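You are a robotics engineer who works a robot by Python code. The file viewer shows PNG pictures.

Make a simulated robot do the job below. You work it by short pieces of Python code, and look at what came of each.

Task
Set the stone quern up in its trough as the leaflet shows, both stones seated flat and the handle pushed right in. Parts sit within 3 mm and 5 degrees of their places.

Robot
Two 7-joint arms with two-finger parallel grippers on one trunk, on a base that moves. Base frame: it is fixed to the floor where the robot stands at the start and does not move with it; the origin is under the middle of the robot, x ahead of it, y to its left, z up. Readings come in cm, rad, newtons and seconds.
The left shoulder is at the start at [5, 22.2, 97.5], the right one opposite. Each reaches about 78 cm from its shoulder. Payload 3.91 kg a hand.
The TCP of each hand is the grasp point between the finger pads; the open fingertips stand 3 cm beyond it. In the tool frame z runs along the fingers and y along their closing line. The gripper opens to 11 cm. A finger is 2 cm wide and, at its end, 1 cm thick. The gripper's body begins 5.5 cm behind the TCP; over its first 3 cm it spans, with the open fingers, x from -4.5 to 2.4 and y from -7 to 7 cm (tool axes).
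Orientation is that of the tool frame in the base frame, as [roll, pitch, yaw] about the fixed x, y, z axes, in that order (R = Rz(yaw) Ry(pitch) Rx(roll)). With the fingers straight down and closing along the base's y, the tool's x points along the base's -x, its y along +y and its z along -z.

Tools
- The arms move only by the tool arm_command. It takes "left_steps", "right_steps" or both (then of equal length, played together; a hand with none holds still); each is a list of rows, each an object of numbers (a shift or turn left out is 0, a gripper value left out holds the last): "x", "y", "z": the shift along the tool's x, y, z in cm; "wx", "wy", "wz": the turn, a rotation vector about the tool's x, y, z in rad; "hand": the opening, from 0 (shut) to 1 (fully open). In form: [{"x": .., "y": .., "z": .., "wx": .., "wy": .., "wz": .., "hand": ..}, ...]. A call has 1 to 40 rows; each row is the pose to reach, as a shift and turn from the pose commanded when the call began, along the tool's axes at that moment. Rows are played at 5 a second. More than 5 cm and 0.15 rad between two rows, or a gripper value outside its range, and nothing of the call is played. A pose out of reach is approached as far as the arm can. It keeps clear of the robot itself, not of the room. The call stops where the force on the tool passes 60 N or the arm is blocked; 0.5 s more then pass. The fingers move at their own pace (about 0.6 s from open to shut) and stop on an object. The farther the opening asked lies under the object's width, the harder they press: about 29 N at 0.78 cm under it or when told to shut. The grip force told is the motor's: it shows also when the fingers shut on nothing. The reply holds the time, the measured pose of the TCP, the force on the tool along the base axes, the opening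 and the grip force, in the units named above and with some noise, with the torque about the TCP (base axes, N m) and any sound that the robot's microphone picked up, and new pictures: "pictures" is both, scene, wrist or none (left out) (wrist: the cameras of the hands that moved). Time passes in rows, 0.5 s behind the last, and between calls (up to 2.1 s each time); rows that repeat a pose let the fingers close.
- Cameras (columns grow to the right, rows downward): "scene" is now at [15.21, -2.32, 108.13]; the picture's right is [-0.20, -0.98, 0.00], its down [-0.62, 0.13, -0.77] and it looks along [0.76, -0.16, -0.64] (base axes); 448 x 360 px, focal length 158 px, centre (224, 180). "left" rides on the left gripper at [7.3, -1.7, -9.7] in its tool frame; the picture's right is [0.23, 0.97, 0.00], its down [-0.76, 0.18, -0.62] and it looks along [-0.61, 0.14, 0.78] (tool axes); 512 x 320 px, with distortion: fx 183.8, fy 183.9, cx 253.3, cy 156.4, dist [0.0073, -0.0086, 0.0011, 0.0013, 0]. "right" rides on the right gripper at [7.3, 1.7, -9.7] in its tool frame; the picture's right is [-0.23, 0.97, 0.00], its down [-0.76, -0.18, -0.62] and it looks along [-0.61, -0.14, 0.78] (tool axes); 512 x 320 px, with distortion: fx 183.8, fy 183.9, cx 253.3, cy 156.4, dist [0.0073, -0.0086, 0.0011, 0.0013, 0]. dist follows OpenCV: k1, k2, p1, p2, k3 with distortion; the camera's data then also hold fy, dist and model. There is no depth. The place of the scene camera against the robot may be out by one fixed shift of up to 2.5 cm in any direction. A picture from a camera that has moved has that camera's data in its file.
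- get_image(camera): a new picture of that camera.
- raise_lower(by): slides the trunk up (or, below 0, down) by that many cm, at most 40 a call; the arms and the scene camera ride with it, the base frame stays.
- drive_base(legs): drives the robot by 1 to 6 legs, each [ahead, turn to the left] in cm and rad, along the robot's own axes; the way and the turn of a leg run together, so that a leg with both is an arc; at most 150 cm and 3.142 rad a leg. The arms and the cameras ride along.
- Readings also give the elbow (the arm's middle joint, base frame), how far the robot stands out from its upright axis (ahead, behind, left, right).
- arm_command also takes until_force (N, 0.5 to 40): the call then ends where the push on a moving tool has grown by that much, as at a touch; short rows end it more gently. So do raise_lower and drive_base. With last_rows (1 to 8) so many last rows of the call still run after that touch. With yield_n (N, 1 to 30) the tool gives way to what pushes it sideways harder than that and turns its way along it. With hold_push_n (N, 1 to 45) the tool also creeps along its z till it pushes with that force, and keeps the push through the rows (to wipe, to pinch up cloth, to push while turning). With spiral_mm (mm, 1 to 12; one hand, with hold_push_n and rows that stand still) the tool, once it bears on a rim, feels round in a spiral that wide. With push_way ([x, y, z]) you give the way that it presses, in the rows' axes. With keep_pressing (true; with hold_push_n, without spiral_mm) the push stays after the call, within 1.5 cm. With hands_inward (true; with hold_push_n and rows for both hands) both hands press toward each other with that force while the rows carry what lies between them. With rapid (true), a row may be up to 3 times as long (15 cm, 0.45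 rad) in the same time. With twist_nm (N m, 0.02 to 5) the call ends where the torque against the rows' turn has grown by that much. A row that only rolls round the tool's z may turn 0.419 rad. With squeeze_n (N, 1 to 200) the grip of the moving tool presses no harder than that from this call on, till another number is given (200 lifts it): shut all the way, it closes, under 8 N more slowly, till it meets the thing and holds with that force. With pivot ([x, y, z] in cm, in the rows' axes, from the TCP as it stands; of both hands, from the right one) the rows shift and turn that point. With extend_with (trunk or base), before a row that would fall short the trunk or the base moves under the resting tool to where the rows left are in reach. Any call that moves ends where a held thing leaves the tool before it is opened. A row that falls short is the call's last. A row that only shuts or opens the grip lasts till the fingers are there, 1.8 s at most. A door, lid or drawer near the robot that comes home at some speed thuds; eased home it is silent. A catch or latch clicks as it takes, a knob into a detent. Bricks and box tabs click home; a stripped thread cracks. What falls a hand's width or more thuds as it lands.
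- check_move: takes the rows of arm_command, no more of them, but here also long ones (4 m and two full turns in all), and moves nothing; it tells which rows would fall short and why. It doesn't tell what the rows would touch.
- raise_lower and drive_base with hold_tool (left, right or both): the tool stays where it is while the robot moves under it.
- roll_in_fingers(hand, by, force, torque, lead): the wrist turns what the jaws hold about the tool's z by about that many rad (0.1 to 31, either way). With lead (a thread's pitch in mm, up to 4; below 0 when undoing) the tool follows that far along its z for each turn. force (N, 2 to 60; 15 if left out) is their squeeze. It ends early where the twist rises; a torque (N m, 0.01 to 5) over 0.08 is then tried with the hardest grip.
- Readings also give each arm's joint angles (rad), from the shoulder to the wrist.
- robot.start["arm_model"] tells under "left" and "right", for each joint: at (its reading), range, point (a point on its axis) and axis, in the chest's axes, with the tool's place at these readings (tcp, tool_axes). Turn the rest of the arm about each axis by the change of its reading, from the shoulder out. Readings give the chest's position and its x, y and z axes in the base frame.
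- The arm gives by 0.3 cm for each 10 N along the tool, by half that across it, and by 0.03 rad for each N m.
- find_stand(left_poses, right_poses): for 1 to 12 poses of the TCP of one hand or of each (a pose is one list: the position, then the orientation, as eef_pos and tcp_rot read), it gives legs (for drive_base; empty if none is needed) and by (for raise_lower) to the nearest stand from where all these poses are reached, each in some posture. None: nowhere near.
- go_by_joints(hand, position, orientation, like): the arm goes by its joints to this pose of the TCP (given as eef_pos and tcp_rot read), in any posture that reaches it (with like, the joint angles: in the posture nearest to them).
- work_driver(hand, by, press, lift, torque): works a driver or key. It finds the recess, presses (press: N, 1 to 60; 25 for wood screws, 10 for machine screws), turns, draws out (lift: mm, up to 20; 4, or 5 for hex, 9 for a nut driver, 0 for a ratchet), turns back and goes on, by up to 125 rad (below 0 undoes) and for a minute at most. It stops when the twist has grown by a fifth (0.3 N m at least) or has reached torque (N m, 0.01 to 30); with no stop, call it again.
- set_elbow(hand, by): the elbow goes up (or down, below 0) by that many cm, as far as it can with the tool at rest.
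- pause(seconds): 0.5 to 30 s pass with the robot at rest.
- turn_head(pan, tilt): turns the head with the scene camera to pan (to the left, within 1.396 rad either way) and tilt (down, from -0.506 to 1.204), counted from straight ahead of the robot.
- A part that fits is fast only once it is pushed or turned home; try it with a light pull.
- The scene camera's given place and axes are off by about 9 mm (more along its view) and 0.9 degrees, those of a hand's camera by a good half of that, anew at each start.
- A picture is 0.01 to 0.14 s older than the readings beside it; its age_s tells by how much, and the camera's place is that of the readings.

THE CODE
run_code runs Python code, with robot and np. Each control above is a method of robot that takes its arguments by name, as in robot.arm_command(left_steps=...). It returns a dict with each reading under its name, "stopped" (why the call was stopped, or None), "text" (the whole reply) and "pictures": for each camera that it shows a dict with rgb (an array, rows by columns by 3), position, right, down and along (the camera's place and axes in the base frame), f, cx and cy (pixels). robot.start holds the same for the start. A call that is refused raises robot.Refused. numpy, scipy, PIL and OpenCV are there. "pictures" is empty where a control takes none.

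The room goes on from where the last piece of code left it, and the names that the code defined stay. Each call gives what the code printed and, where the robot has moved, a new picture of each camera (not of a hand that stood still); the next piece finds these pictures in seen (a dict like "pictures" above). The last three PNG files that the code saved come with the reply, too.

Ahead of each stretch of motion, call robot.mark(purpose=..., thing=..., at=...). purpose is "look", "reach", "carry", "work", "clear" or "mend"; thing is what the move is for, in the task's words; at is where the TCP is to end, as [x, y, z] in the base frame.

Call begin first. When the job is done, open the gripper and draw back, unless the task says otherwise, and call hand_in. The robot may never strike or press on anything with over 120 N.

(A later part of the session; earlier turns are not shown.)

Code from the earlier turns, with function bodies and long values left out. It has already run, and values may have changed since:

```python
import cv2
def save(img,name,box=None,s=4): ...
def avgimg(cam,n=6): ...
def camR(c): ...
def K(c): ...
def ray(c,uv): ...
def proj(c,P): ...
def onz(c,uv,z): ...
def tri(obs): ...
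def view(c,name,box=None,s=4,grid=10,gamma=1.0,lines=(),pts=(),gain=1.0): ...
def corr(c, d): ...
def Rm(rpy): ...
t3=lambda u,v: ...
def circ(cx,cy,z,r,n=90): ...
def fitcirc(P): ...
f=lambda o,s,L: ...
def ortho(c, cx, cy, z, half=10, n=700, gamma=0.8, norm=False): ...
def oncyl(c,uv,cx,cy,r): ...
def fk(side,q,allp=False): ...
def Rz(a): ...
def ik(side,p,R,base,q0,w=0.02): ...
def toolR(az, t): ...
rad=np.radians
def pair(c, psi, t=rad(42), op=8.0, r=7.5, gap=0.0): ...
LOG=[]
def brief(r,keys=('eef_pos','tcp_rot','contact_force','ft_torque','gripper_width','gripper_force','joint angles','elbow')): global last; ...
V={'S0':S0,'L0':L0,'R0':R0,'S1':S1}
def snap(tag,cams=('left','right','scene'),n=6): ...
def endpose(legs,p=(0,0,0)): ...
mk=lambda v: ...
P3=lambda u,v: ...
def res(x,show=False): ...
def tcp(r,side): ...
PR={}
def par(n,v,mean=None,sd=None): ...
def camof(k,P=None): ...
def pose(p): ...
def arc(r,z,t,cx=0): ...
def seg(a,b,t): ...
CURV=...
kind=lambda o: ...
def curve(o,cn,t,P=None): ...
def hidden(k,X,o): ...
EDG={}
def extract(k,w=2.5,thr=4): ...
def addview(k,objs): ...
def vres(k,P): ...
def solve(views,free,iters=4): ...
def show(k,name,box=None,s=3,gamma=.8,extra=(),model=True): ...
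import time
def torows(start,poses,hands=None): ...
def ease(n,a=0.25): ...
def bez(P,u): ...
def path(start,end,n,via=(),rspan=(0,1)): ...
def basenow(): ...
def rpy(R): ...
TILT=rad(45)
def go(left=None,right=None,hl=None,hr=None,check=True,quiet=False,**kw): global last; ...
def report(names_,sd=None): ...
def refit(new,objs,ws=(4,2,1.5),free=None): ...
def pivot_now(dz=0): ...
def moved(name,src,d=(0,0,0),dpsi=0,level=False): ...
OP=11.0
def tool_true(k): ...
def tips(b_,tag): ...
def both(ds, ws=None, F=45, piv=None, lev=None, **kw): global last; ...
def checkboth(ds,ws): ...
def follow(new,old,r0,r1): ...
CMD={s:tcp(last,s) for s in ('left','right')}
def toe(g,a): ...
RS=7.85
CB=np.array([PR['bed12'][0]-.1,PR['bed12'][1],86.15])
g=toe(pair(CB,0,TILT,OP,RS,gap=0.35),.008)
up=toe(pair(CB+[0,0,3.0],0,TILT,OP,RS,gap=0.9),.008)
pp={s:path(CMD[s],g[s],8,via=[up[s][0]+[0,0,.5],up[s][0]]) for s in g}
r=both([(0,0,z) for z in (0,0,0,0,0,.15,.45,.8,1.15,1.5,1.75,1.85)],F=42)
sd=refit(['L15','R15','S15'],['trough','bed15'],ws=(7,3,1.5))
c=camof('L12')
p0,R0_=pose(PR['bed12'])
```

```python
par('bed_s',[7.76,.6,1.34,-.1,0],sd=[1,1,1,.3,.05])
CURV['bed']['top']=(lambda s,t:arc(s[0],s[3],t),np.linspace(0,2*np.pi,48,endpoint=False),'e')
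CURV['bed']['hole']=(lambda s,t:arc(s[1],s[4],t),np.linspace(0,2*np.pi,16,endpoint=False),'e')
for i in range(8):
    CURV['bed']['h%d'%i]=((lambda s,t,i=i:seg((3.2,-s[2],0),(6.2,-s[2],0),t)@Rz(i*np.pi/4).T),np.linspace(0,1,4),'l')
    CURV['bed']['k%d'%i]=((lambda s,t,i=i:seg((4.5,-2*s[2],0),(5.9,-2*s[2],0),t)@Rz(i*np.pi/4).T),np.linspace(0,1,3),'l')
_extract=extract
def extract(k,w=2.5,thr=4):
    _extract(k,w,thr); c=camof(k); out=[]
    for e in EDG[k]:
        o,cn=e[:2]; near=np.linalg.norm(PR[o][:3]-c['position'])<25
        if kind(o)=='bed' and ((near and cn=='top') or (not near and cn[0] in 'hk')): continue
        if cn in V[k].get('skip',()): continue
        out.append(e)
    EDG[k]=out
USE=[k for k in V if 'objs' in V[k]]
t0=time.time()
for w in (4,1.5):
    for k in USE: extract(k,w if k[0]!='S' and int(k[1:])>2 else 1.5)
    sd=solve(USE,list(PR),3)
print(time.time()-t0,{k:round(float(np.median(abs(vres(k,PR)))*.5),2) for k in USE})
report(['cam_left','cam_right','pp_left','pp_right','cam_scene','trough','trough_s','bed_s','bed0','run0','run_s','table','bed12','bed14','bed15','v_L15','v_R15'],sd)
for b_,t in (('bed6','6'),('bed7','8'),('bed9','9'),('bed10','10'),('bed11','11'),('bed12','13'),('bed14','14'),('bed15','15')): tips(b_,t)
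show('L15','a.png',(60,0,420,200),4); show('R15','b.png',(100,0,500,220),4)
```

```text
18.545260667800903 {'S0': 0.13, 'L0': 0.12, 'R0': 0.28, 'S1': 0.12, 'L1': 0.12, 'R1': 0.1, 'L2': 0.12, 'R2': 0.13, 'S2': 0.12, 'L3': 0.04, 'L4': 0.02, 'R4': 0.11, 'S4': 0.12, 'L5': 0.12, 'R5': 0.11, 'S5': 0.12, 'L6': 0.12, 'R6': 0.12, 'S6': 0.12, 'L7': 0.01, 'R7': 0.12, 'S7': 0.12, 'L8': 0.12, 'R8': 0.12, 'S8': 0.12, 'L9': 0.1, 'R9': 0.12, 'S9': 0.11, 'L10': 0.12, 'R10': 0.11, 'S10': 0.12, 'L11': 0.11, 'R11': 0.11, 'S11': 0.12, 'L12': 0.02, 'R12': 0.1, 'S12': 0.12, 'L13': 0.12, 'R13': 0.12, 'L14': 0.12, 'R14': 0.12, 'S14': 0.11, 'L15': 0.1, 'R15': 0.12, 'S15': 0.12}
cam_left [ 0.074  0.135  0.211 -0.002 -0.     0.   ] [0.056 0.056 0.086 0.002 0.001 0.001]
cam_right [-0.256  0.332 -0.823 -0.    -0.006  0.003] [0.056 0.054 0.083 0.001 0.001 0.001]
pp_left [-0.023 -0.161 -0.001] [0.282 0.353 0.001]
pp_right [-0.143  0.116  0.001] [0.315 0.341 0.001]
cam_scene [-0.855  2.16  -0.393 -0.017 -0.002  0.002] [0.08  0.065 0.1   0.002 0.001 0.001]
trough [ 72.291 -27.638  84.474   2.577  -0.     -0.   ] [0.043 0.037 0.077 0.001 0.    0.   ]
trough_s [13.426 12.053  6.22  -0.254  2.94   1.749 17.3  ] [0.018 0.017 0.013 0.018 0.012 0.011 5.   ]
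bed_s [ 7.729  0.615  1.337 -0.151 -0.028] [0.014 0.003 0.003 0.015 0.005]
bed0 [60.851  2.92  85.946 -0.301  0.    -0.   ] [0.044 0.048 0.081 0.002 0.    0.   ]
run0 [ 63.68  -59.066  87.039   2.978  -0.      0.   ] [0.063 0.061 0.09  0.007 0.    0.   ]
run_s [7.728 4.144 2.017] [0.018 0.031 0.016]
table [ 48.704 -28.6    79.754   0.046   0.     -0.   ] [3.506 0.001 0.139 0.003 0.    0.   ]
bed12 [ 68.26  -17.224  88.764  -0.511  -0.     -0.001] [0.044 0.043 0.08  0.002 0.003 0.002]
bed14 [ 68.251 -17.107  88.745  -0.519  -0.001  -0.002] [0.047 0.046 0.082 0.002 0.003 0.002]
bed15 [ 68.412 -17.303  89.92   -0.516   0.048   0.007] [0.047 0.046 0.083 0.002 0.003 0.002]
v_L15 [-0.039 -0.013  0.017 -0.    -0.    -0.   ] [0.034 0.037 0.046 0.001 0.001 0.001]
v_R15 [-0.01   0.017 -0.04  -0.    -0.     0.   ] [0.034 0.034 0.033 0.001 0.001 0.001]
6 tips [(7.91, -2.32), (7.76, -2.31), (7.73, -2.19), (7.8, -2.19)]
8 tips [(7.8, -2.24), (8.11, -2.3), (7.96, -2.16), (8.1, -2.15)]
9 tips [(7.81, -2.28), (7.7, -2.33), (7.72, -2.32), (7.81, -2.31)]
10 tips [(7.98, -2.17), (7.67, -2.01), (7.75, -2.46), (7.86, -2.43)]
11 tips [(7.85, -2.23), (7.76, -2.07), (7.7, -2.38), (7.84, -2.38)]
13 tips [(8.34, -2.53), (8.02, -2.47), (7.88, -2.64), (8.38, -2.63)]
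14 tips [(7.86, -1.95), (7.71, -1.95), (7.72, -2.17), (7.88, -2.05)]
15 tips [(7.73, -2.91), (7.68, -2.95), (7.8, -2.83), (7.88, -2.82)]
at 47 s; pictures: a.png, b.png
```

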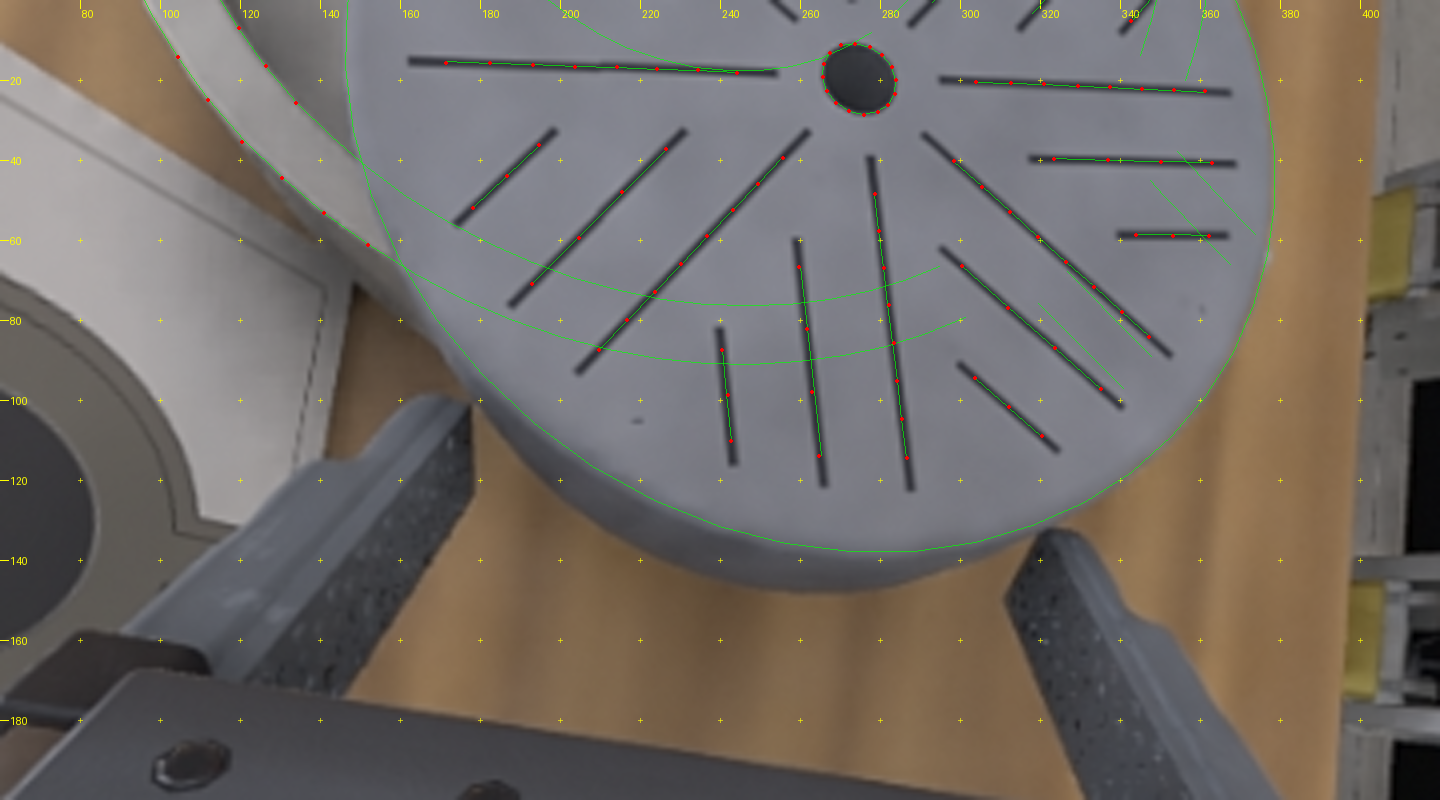

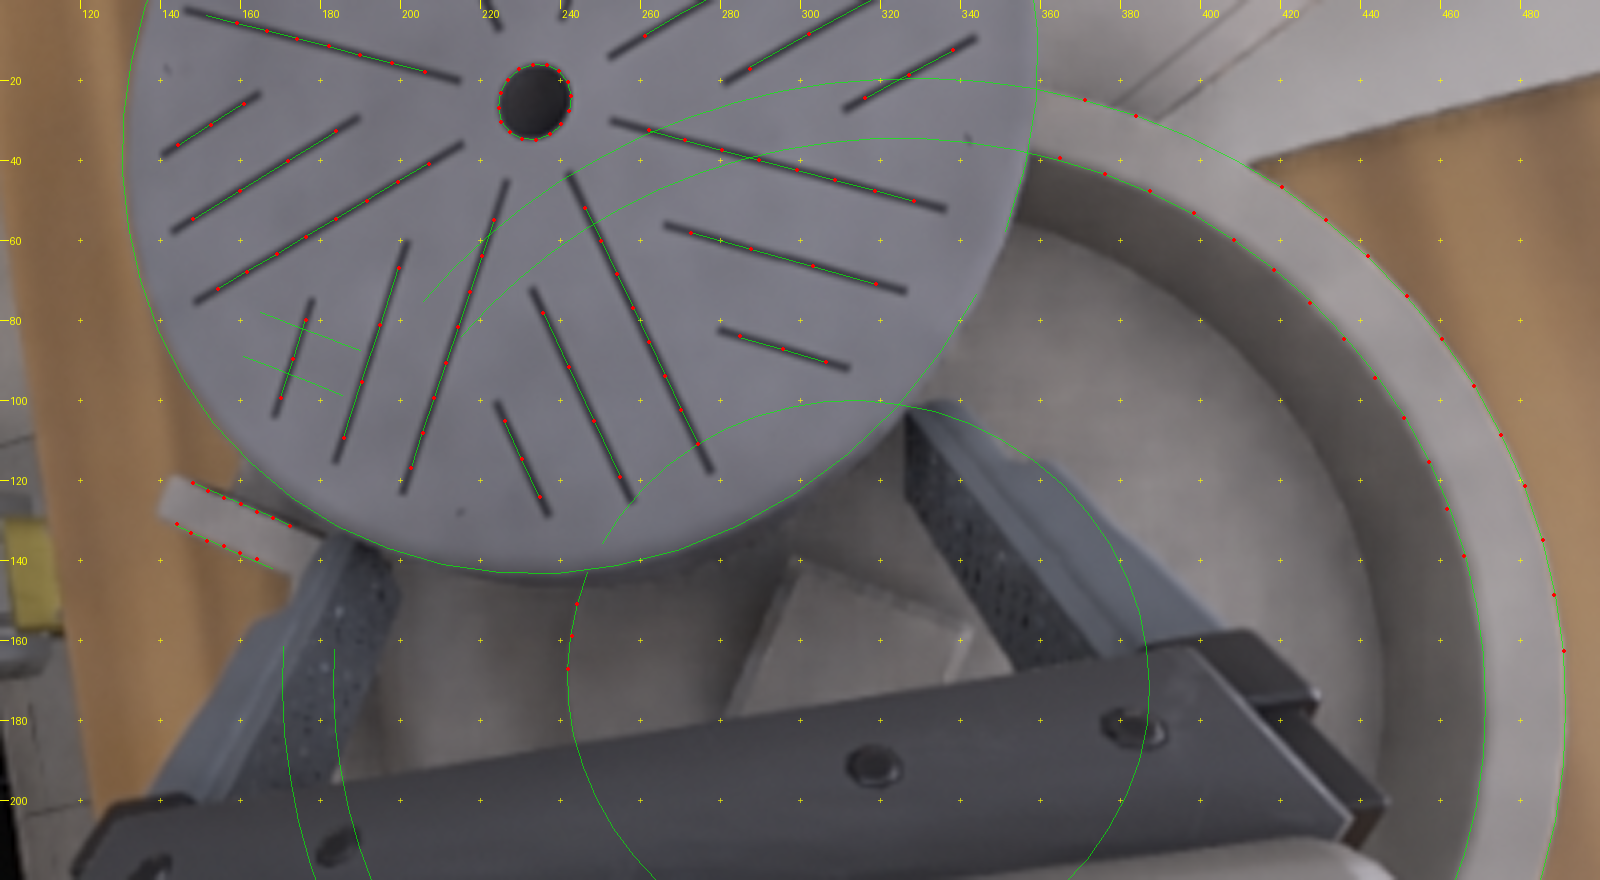

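```python
YB=PR['trough'][3]-np.pi
D=np.r_[PR['trough'][:2]-(PR['bed15'][:2]+[0,.13]),0]; dpsi=YB-PR['bed15'][3]
n=26; U=np.r_[0,0,ease(n-2,.25)]; W=np.r_[ease(4),np.ones(n-4)]
r=both([D*u+[0,0,.45*w] for u,w in zip(U,W)],[(0,-.005*w,dpsi*u) for u,w in zip(U,W)],lev=[.28*w for w in W],F=41)
snap('16'); follow('bed16','bed15',LOG[-2],LOG[-1])
def refit(new,objs,ws=(7,3,1.5),full=False):
    for k in new:
        if 'objs' not in V[k]: addview(k,objs)
    USE=[k for k in V if 'objs' in V[k]]
    own=[o for o in {o for k in new for o in V[k]['objs']} if not any(o in V[k]['objs'] for k in USE if k not in new)]
    for w in ws:
        for k in new: extract(k,w if k[0]!='S' else max(1.5,w/3))
        sd=solve(new,own+['v_'+k for k in new],6)
    if full: sd=solve(USE,list(PR),2)
    print({k:(round(float(np.median(abs(vres(k,PR)))*.5),2),len(vres(k,PR))) for k in new})
    return sd
sd=refit(['L16','R16','S16'],['trough','bed16']); report(['trough','bed16','v_L16','v_R16'],sd); tips('bed16','16'); print(YB)
show('L16','a.png',(40,0,480,220),3); show('R16','b.png',(40,0,480,220),3); show('S16','c.png',(160,80,360,220),6)
```

```text
t: 53.0
left_eef_pos: [72.52, -19.27, 88.78]
left_tcp_rot: [3.135, -0.737, -1.615]
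left_contact_force: [1.3, 41.0, -11.7]
left_ft_torque: [0.91, 0.02, -0.2]
left_gripper_width: 11.0
left_gripper_force: 0.4
left_joint angles: [1.567, 0.791, -1.747, 1.737, -1.011, 0.88, -0.956]
left_elbow: [54.44, 15.22, 108.13]
right_eef_pos: [71.88, -35.79, 89.3]
right_tcp_rot: [-3.135, -0.731, 1.53]
right_contact_force: [-2.3, -40.0, -7.8]
right_ft_torque: [-0.84, -0.05, 0.25]
right_gripper_width: 11.0
right_gripper_force: 0.5
right_joint angles: [1.25, 0.887, -1.33, 1.868, -1.332, 1.012, -0.674]
right_elbow: [53.44, -71.15, 102.78]
left joints allow a turn about the tool's z of: [2.094, -4.712]
right joints allow a turn about the tool's z of: [4.538, -2.269]
trunk travel left (down, up): [-32.7, 15.5]
robot x, y, heading: [27.99, -28.0, 0.027]
stands out: [52.0, 29.3, 48.6, 50.8]
chest position: [28.29, -27.65, 108.38]
chest axes: [[0.9997, 0.0228, -0.0013], [-0.0228, 0.9997, 0.0], [0.0013, 0.0, 1.0]]
head pan, tilt: [0.202, 0.949]
stops so far: 1, the hardest at 105 N
left moved [  4.19 -10.27  -0.02] [ 0.008 -0.006 -0.05 ]
right moved [  3.43 -10.33   0.92] [ 0.009 -0.002 -0.048]
mid [ 72.2  -27.53  89.04] F [ -1.    1.  -19.5] stopped None
{'L16': (0.12, 123), 'R16': (0.09, 143), 'S16': (0.11, 197)}
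trough [ 72.291 -27.638  84.474   2.577  -0.     -0.   ] 
bed16 [ 72.291 -27.421  90.238  -0.567  -0.038   0.008] [0.015 0.02  0.022 0.001 0.003 0.002]
v_L16 [-0.105 -0.012 -0.1    0.    -0.001 -0.   ] [0.024 0.03  0.02  0.001 0.001 0.001]
v_R16 [-0.05  -0.041 -0.098  0.001 -0.001 -0.   ] [0.026 0.028 0.02  0.001 0.001 0.001]
16 tips [(7.8, -2.73), (7.77, -2.7), (7.68, -2.6), (7.86, -2.62)]
-0.5646005097694404
at 53 s; pictures: scene, right, left, a.png, b.png, c.png
```

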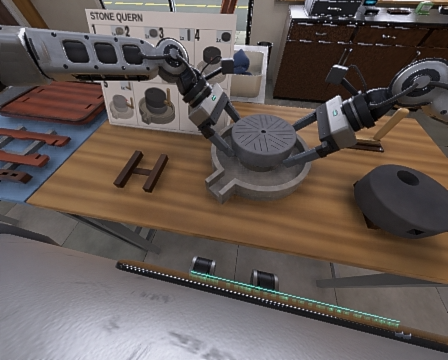

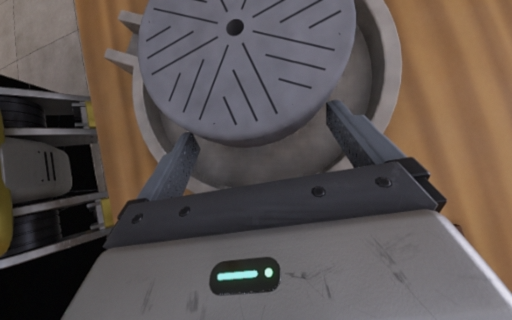

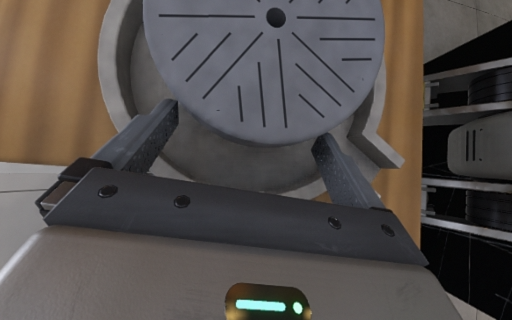

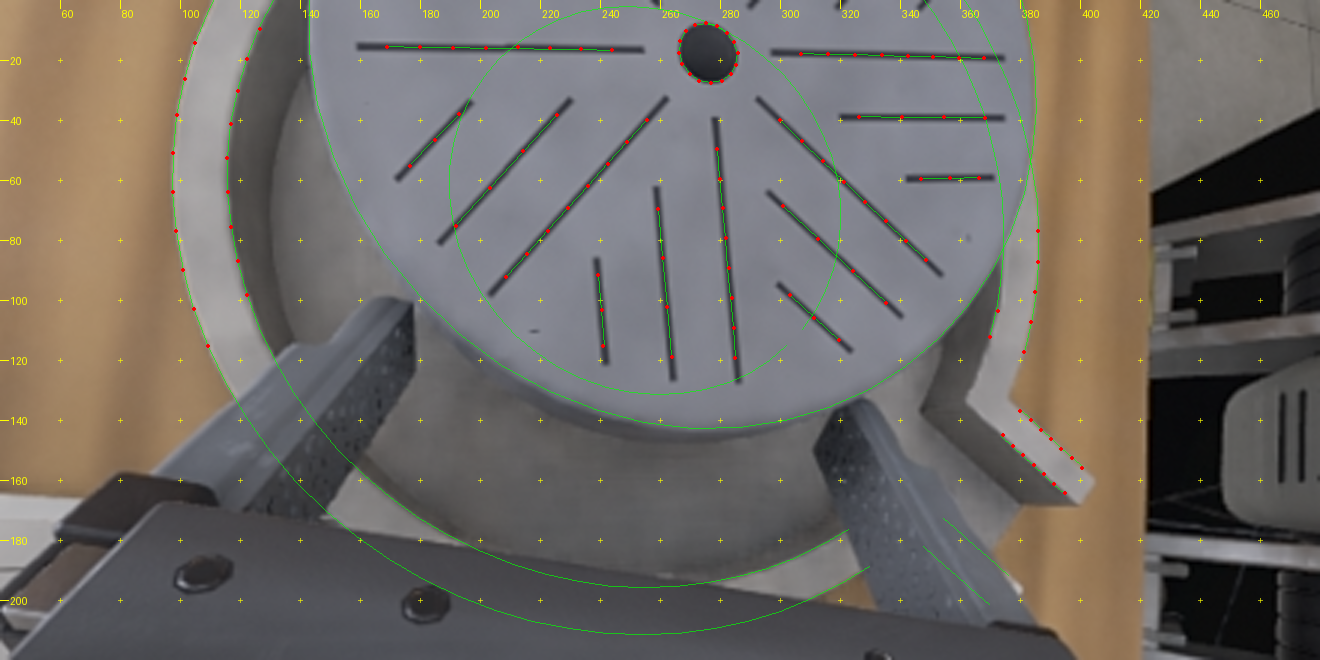

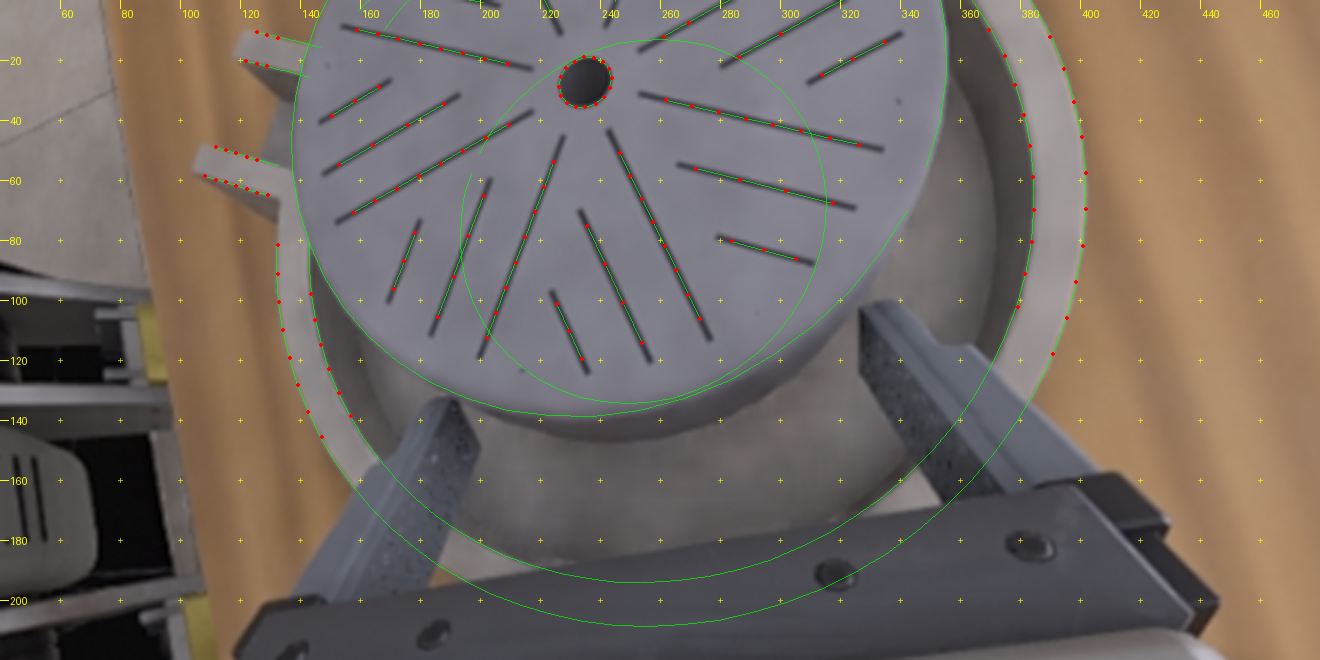

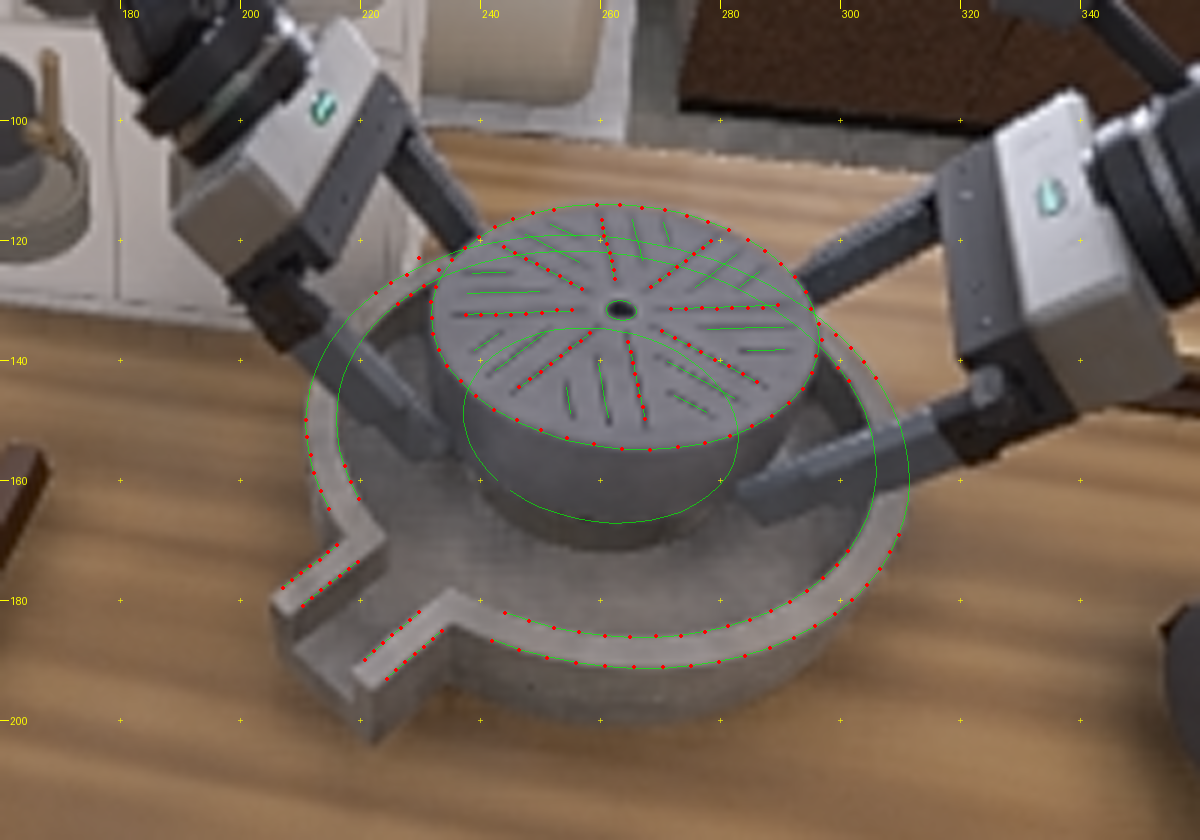

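```python
robot.mark(purpose='carry',thing='bed stone',at=[71.9,-35.9,87.4])
n=10; W=np.r_[ease(3),np.ones(n-3)]; U=ease(n,.3)
r=both([np.array([0.02,-.11,0])*w+[0,0,-1.6*u] for u,w in zip(U,W)],[(0,-.005*w,.002*w) for w in W],lev=[-.17*w for w in W],F=41)
snap('17'); follow('bed17','bed16',LOG[-2],LOG[-1])
sd=refit(['L17','R17','S17'],['trough','bed17']); report(['trough','bed17','v_L17','v_R17'],sd); tips('bed17','17')
show('L17','a.png',(40,0,480,220),3); show('R17','b.png',(40,0,480,220),3); show('S17','c.png',(160,80,360,220),6)
```

```text
t: 55.3
left_eef_pos: [72.56, -19.35, 88.4]
left_tcp_rot: [-3.138, -0.758, -1.621]
left_contact_force: [1.4, 42.0, 7.3]
left_ft_torque: [0.46, 0.3, -0.2]
left_gripper_width: 11.0
left_gripper_force: 0.3
left_joint angles: [1.538, 0.792, -1.735, 1.724, -1.0, 0.864, -0.988]
left_elbow: [54.4, 14.84, 107.38]
right_eef_pos: [71.85, -36.17, 88.39]
right_tcp_rot: [3.139, -0.755, 1.535]
right_contact_force: [-4.6, -42.5, 8.6]
right_ft_torque: [-0.39, 0.3, 0.18]
right_gripper_width: 11.0
right_gripper_force: 0.7
right_joint angles: [1.215, 0.894, -1.326, 1.855, -1.326, 0.984, -0.717]
right_elbow: [53.32, -71.71, 101.94]
left joints allow a turn about the tool's z of: [2.094, -4.712]
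right joints allow a turn about the tool's z of: [4.538, -2.269]
trunk travel left (down, up): [-32.7, 15.5]
robot x, y, heading: [27.99, -28.0, 0.027]
stands out: [52.0, 29.3, 48.6, 50.9]
chest position: [28.03, -27.63, 108.48]
chest axes: [[0.9997, 0.0227, 0.0014], [-0.0227, 0.9997, 0.0001], [-0.0014, -0.0001, 1.0]]
head pan, tilt: [0.202, 0.949]
stops so far: 1, the hardest at 105 N
left moved [ 0.04 -0.08 -0.38] [-0.021 -0.006  0.001]
right moved [-0.03 -0.38 -0.91] [ 0.024 -0.008 -0.001]
mid [ 72.205 -27.76   88.395] F [-3.2 -0.5 15.9] stopped None
{'L17': (0.13, 126), 'R17': (0.11, 148), 'S17': (0.12, 197)}
trough [ 72.291 -27.638  84.474   2.577  -0.     -0.   ] 
bed17 [ 72.27  -27.714  89.704  -0.567   0.001  -0.001] [0.014 0.019 0.02  0.001 0.003 0.002]
v_L17 [-0.136  0.023  0.025 -0.    -0.001 -0.   ] [0.024 0.029 0.018 0.001 0.001 0.001]
v_R17 [ 0.022  0.    -0.082  0.     0.    -0.   ] [0.025 0.028 0.018 0.001 0.001 0.001]
17 tips [(7.85, -2.86), (7.89, -2.84), (7.87, -2.73), (7.96, -2.74)]
at 55 s; pictures: scene, right, left, a.png, b.png, c.png
```

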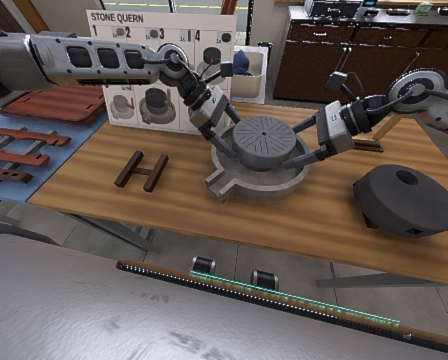

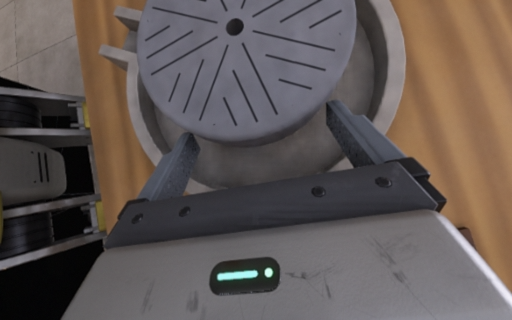

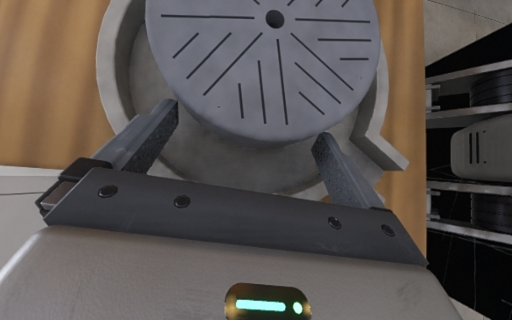

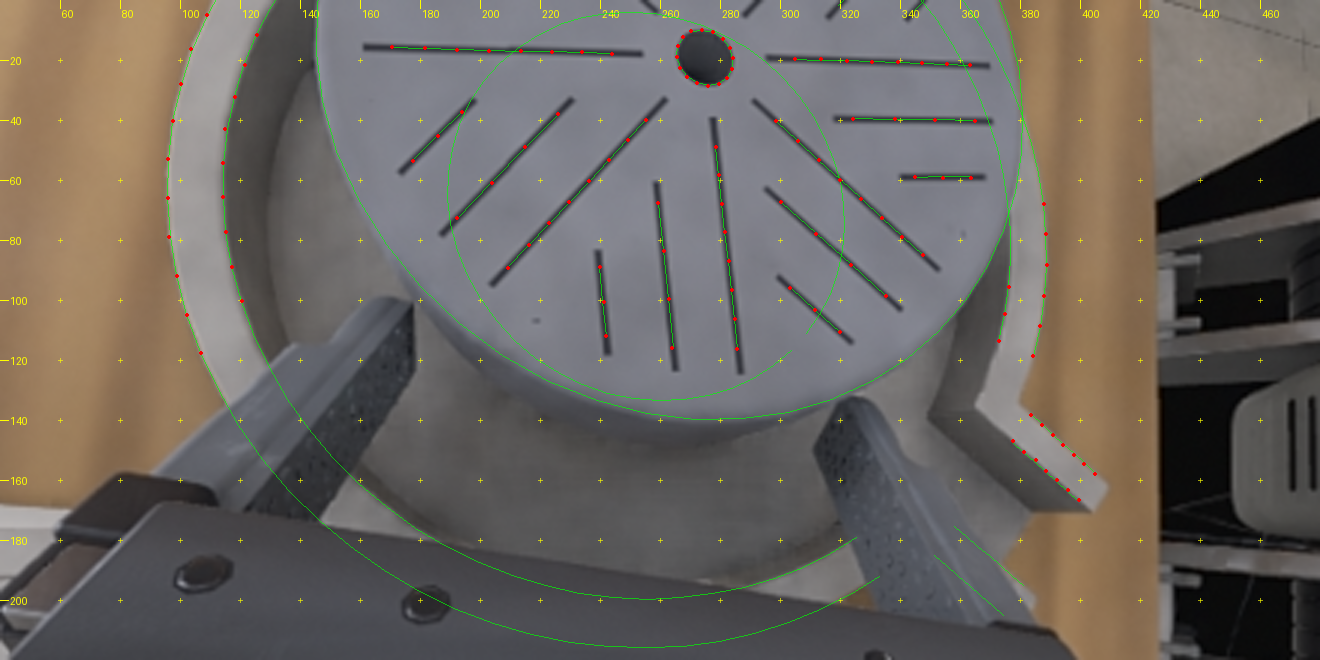

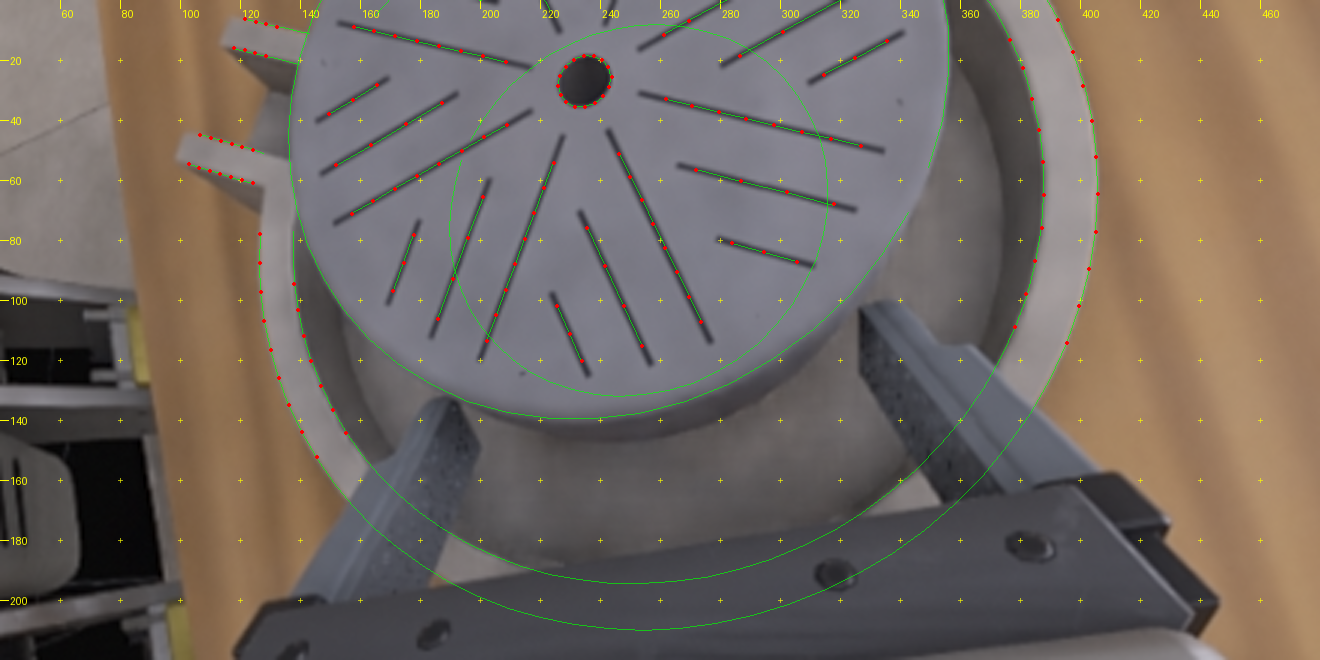

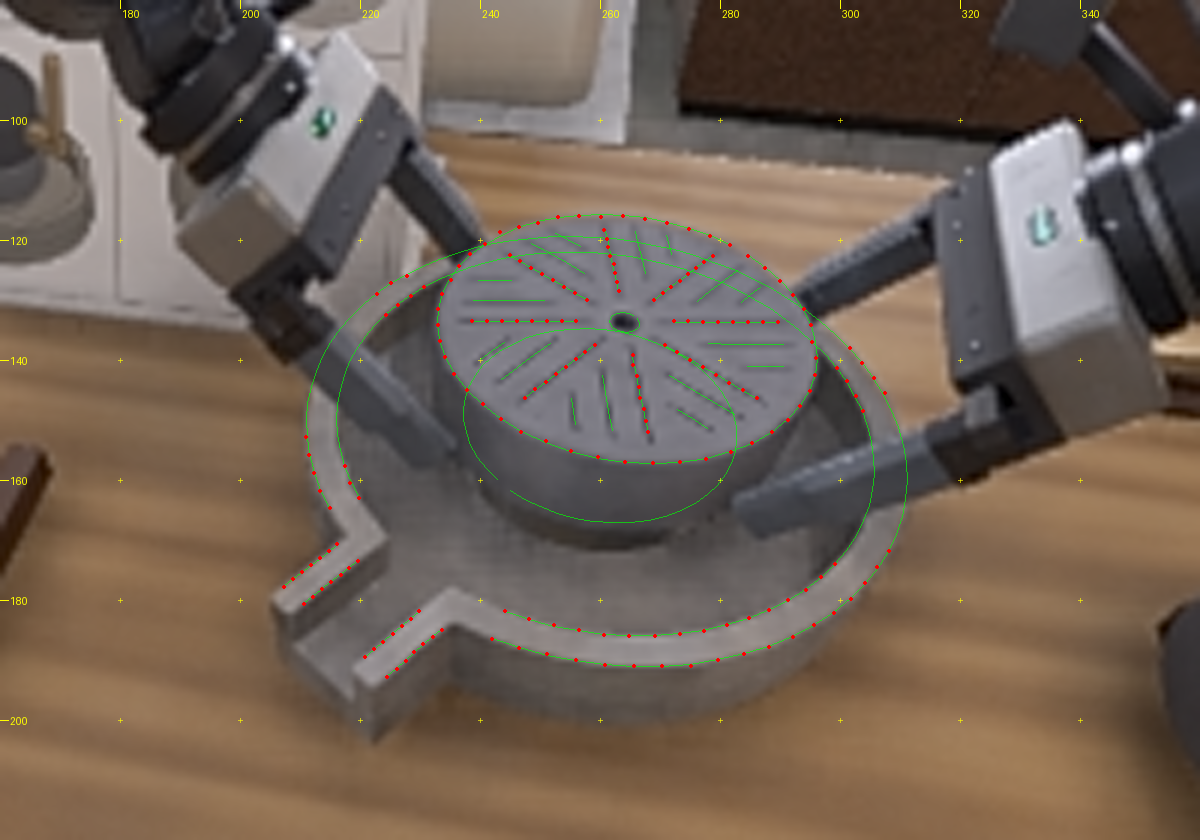

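```python
def pivot_now(dz=0):
    a,b=tcp(last,'right')[0],tcp(last,'left')[0]; d=b-a; d[2]=0; L=np.linalg.norm(d); d/=L
    F=(np.array(last['left_contact_force'])-last['right_contact_force'])@d/2
    return [float(v) for v in CMD['right'][1].T@(d*(L/2-0.03*F)+[0,0,dz])]
checkboth([np.zeros(3)]*3+[np.array([0,0,-1.2])],[(0,0,.3),(0,0,.6),(0,0,.85),(0,0,.85)])
robot.mark(purpose='work',thing='bed stone',at=[78.0,-33.9,88.3])
n=15; W=np.r_[ease(3),np.ones(n-3)]; U=np.r_[0,0,0,ease(n-3,.25)]
r=both([np.array([0.05,.07,.42])*w for w in W],[(0,0,rad(23)*u) for u in U],F=12)
snap('18'); follow('bed18','bed17',LOG[-2],LOG[-1])
sd=refit(['L18','R18','S18'],['trough','bed18']); report(['trough','bed18','v_L18','v_R18'],sd); tips('bed18','18')
show('L18','a.png',(40,0,480,220),3); show('R18','b.png',(40,0,480,220),3); show('S18','c.png',(160,80,360,220),6)
```

```text
every row is in reach
t: 58.8
left_eef_pos: [69.57, -19.86, 88.44]
left_tcp_rot: [-3.138, -0.773, -1.245]
left_contact_force: [-9.2, 10.9, 0.5]
left_ft_torque: [0.18, 0.11, -0.35]
left_gripper_width: 10.99
left_gripper_force: 0.5
left_joint angles: [1.7, 0.894, -1.955, 2.073, -1.513, 0.517, -0.175]
left_elbow: [52.15, 17.16, 110.18]
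right_eef_pos: [74.93, -35.6, 88.46]
right_tcp_rot: [-3.142, -0.775, 1.909]
right_contact_force: [9.3, -7.4, -3.2]
right_ft_torque: [-0.3, 0.0, -0.75]
right_gripper_width: 10.99
right_gripper_force: 0.1
right_joint angles: [1.237, 0.684, -1.272, 1.468, -1.117, 1.316, -1.223]
right_elbow: [57.43, -66.62, 101.0]
left joints allow a turn about the tool's z of: [2.793, -3.142]
right joints allow a turn about the tool's z of: [4.887, -1.745]
trunk travel left (down, up): [-32.7, 15.5]
robot x, y, heading: [27.99, -28.0, 0.027]
stands out: [56.1, 29.3, 50.9, 46.6]
chest position: [28.12, -27.65, 108.42]
chest axes: [[0.9997, 0.0229, -0.0003], [-0.0229, 0.9997, -0.0003], [0.0003, 0.0003, 1.0]]
head pan, tilt: [0.202, 0.949]
stops so far: 1, the hardest at 105 N
left moved [-2.99 -0.51  0.04] [-0.015 -0.002  0.376]
right moved [3.08 0.57 0.07] [0.02  0.005 0.376]
mid [ 72.25 -27.73  88.45] F [ 0.1  3.5 -2.7] stopped None
{'L18': (0.12, 120), 'R18': (0.12, 135), 'S18': (0.12, 185)}
trough [ 72.291 -27.638  84.474   2.577  -0.     -0.   ] 
bed18 [ 72.331 -27.634  89.7    -0.208  -0.001  -0.002] [0.016 0.024 0.025 0.001 0.003 0.002]
v_L18 [ 0.009 -0.056 -0.082  0.001 -0.     0.   ] [0.024 0.033 0.017 0.001 0.001 0.001]
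v_R18 [ 0.1    0.032 -0.013 -0.     0.001  0.   ] [0.025 0.031 0.018 0.001 0.001 0.001]
18 tips [(7.76, -2.61), (7.63, -2.6), (7.8, -2.71), (7.91, -2.7)]
at 59 s; pictures: scene, right, left, a.png, b.png, c.png
```

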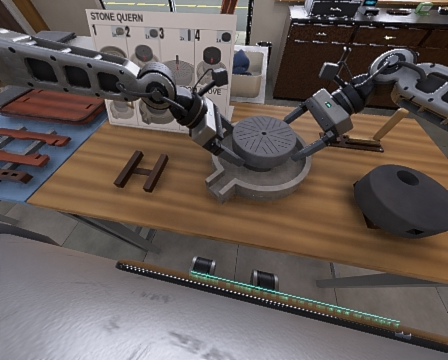

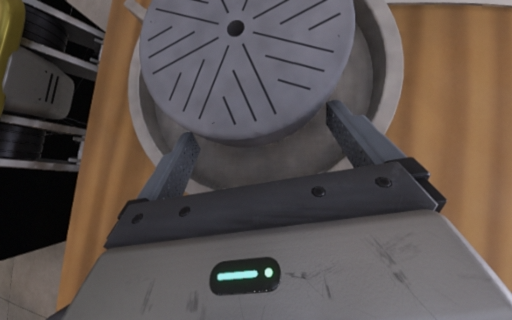

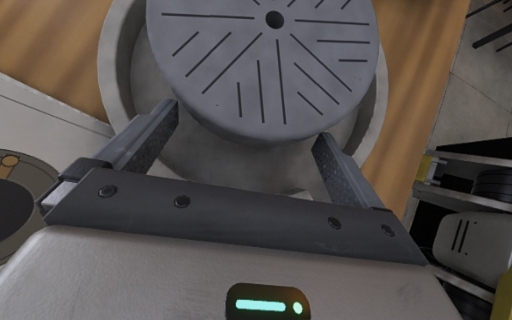

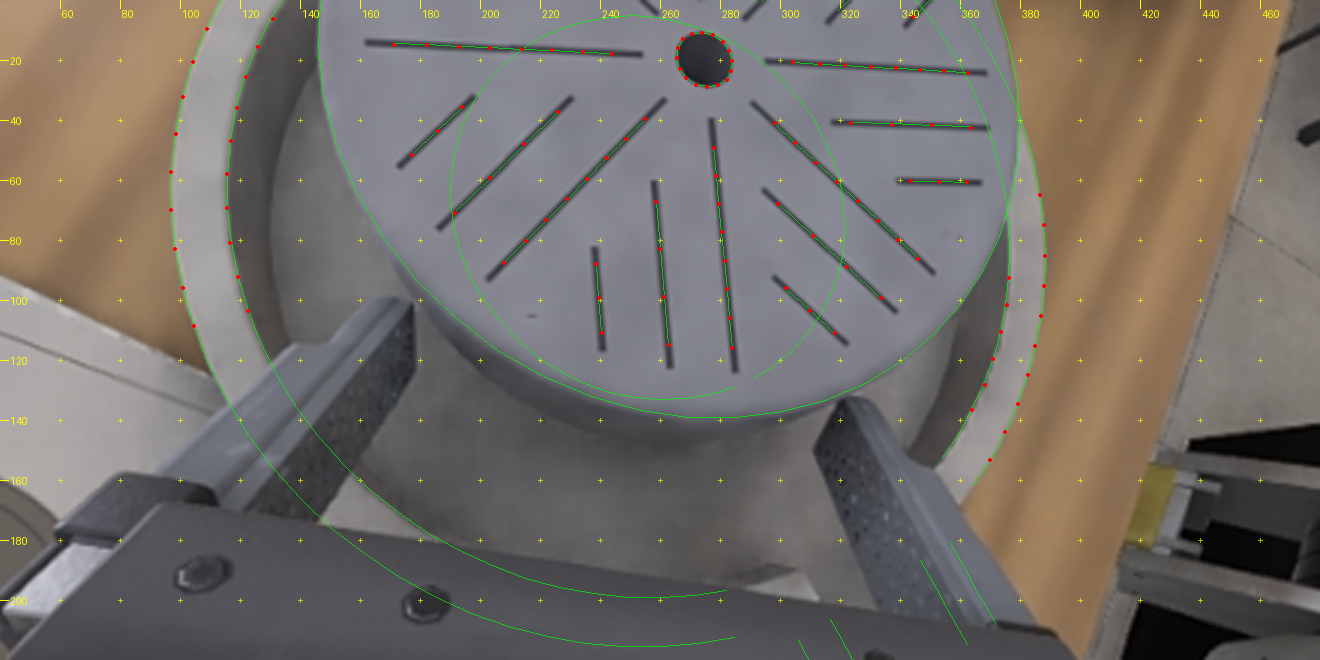

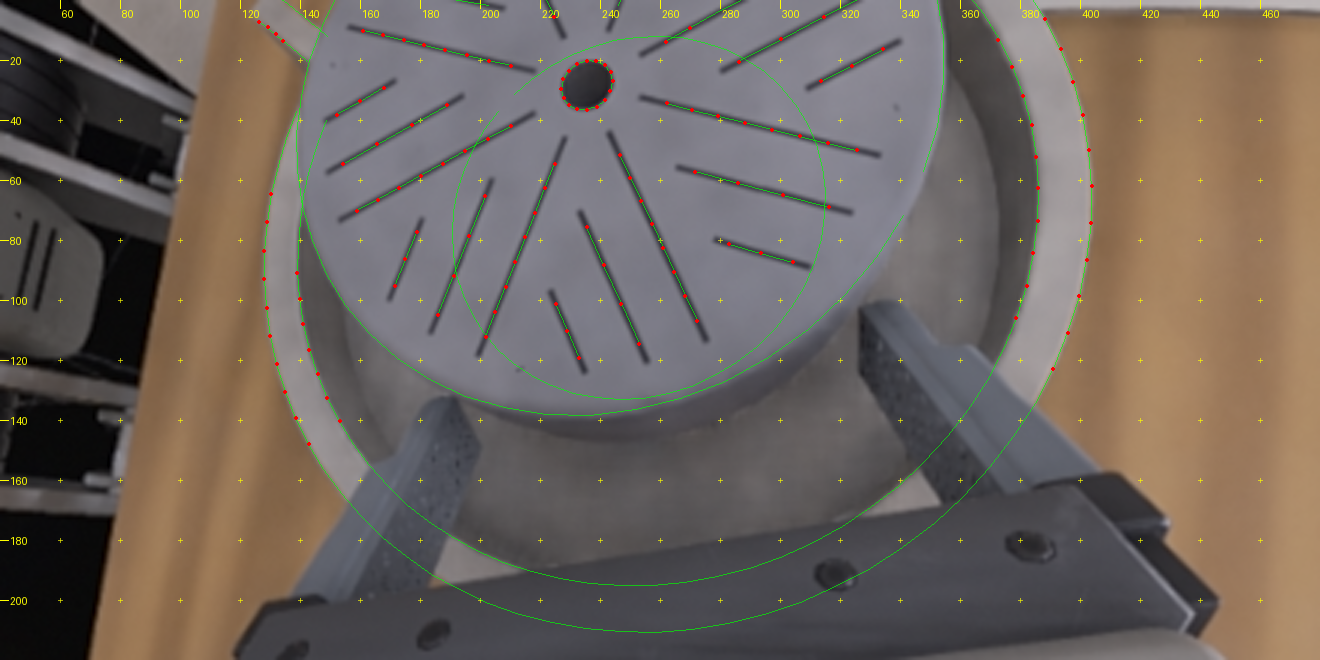

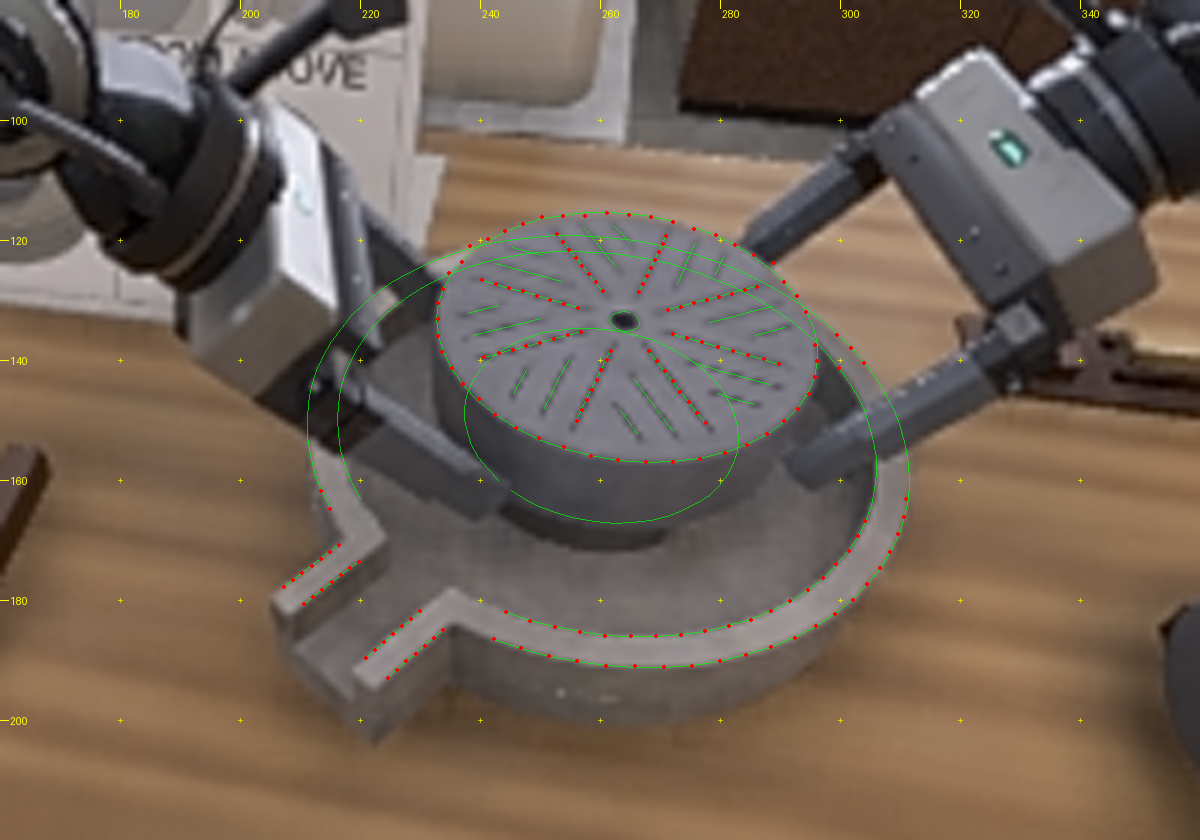

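```python
n=13; U=ease(n,.25); W=np.clip((U-.7)/.3,0,1)
r=both([np.array([-0.03*u,0,-.1*u-.5*w]) for u,w in zip(U,W)],[(0,0,.432*u) for u in U],F=12)
snap('19'); follow('bed19','bed18',LOG[-2],LOG[-1])
def holeuv(k,guess,rad_=40):
    a=V[k]['f32'].mean(2); b=cv2.GaussianBlur(a.astype(np.float32),(0,0),3.5)-cv2.GaussianBlur(a.astype(np.float32),(0,0),9)
    u,v=np.meshgrid(np.arange(a.shape[1])+.5,np.arange(a.shape[0])+.5); b[np.hypot(u-guess[0],v-guess[1])>rad_]=1e3
    i=np.unravel_index(b.argmin(),b.shape); return (u[i],v[i])
def inithole(b_,tag):
    P_,e_=tri([(camof(k),holeuv(k,proj(camof(k),PR[b_][:3])[0])) for k in ('L'+tag,'R'+tag)]); print('hole',P_,e_); PR[b_][:3]=P_
inithole('bed19','19'); PR['bed19'][4:]=0
sd=refit(['L19','R19','S19'],['trough','bed19']); report(['trough','bed19','v_L19','v_R19'],sd); tips('bed19','19')
show('L19','a.png',(40,0,480,220),3); show('R19','b.png',(40,0,480,220),3); show('S19','c.png',(160,80,360,220),6)
```

```text
t: 61.7
left_eef_pos: [66.42, -21.59, 87.59]
left_tcp_rot: [-3.135, -0.768, -0.817]
left_contact_force: [-12.9, 4.5, -4.2]
left_ft_torque: [0.31, 0.07, -0.38]
left_gripper_width: 10.99
left_gripper_force: 0.5
left_joint angles: [1.503, 0.841, -1.801, 2.344, -2.426, 0.873, 0.97]
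left_elbow: [53.54, 15.99, 106.71]
right_eef_pos: [77.95, -33.69, 87.67]
right_tcp_rot: [-3.138, -0.768, 2.335]
right_contact_force: [13.7, -4.2, -7.4]
right_ft_torque: [-0.52, -0.03, -0.78]
right_gripper_width: 10.99
right_gripper_force: 0.1
right_joint angles: [1.325, 0.339, -1.311, 0.922, -1.105, 1.702, -1.709]
right_elbow: [61.92, -57.11, 101.93]
left joints allow a turn about the tool's z of: [4.712, -3.316]
right joints allow a turn about the tool's z of: [5.061, -1.222]
trunk travel left (down, up): [-32.7, 15.5]
robot x, y, heading: [27.99, -28.0, 0.027]
stands out: [64.2, 29.3, 49.5, 37.2]
chest position: [28.23, -27.74, 108.37]
chest axes: [[0.9997, 0.0228, -0.0011], [-0.0228, 0.9997, -0.0001], [0.0011, 0.0001, 1.0]]
head pan, tilt: [0.202, 0.949]
stops so far: 1, the hardest at 105 N
left moved [-3.15 -1.73 -0.85] [0.005 0.001 0.43 ]
right moved [ 3.02  1.91 -0.79] [-0.008 -0.001  0.429]
mid [ 72.185 -27.64   87.63 ] F [  0.8   0.3 -11.6] stopped None
hole [ 72.18 -27.61  88.36] [array([0.6, 0.1]), array([ 0.5, -0.1])]
{'L19': (0.12, 126), 'R19': (0.12, 135), 'S19': (0.11, 136)}
trough [ 72.291 -27.638  84.474   2.577  -0.     -0.   ] 
bed19 [ 72.156 -27.625  88.572   0.214  -0.003  -0.014] [0.021 0.021 0.026 0.001 0.003 0.003]
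v_L19 [ 0.06   0.    -0.061  0.    -0.     0.   ] [0.024 0.032 0.016 0.001 0.001 0.001]
v_R19 [ 0.05   0.03  -0.199  0.    -0.001  0.   ] [0.025 0.035 0.017 0.001 0.001 0.001]
19 tips [(7.86, -2.29), (7.76, -2.33), (7.86, -2.31), (7.85, -2.18)]
at 62 s; pictures: scene, right, left, a.png, b.png, c.png
```

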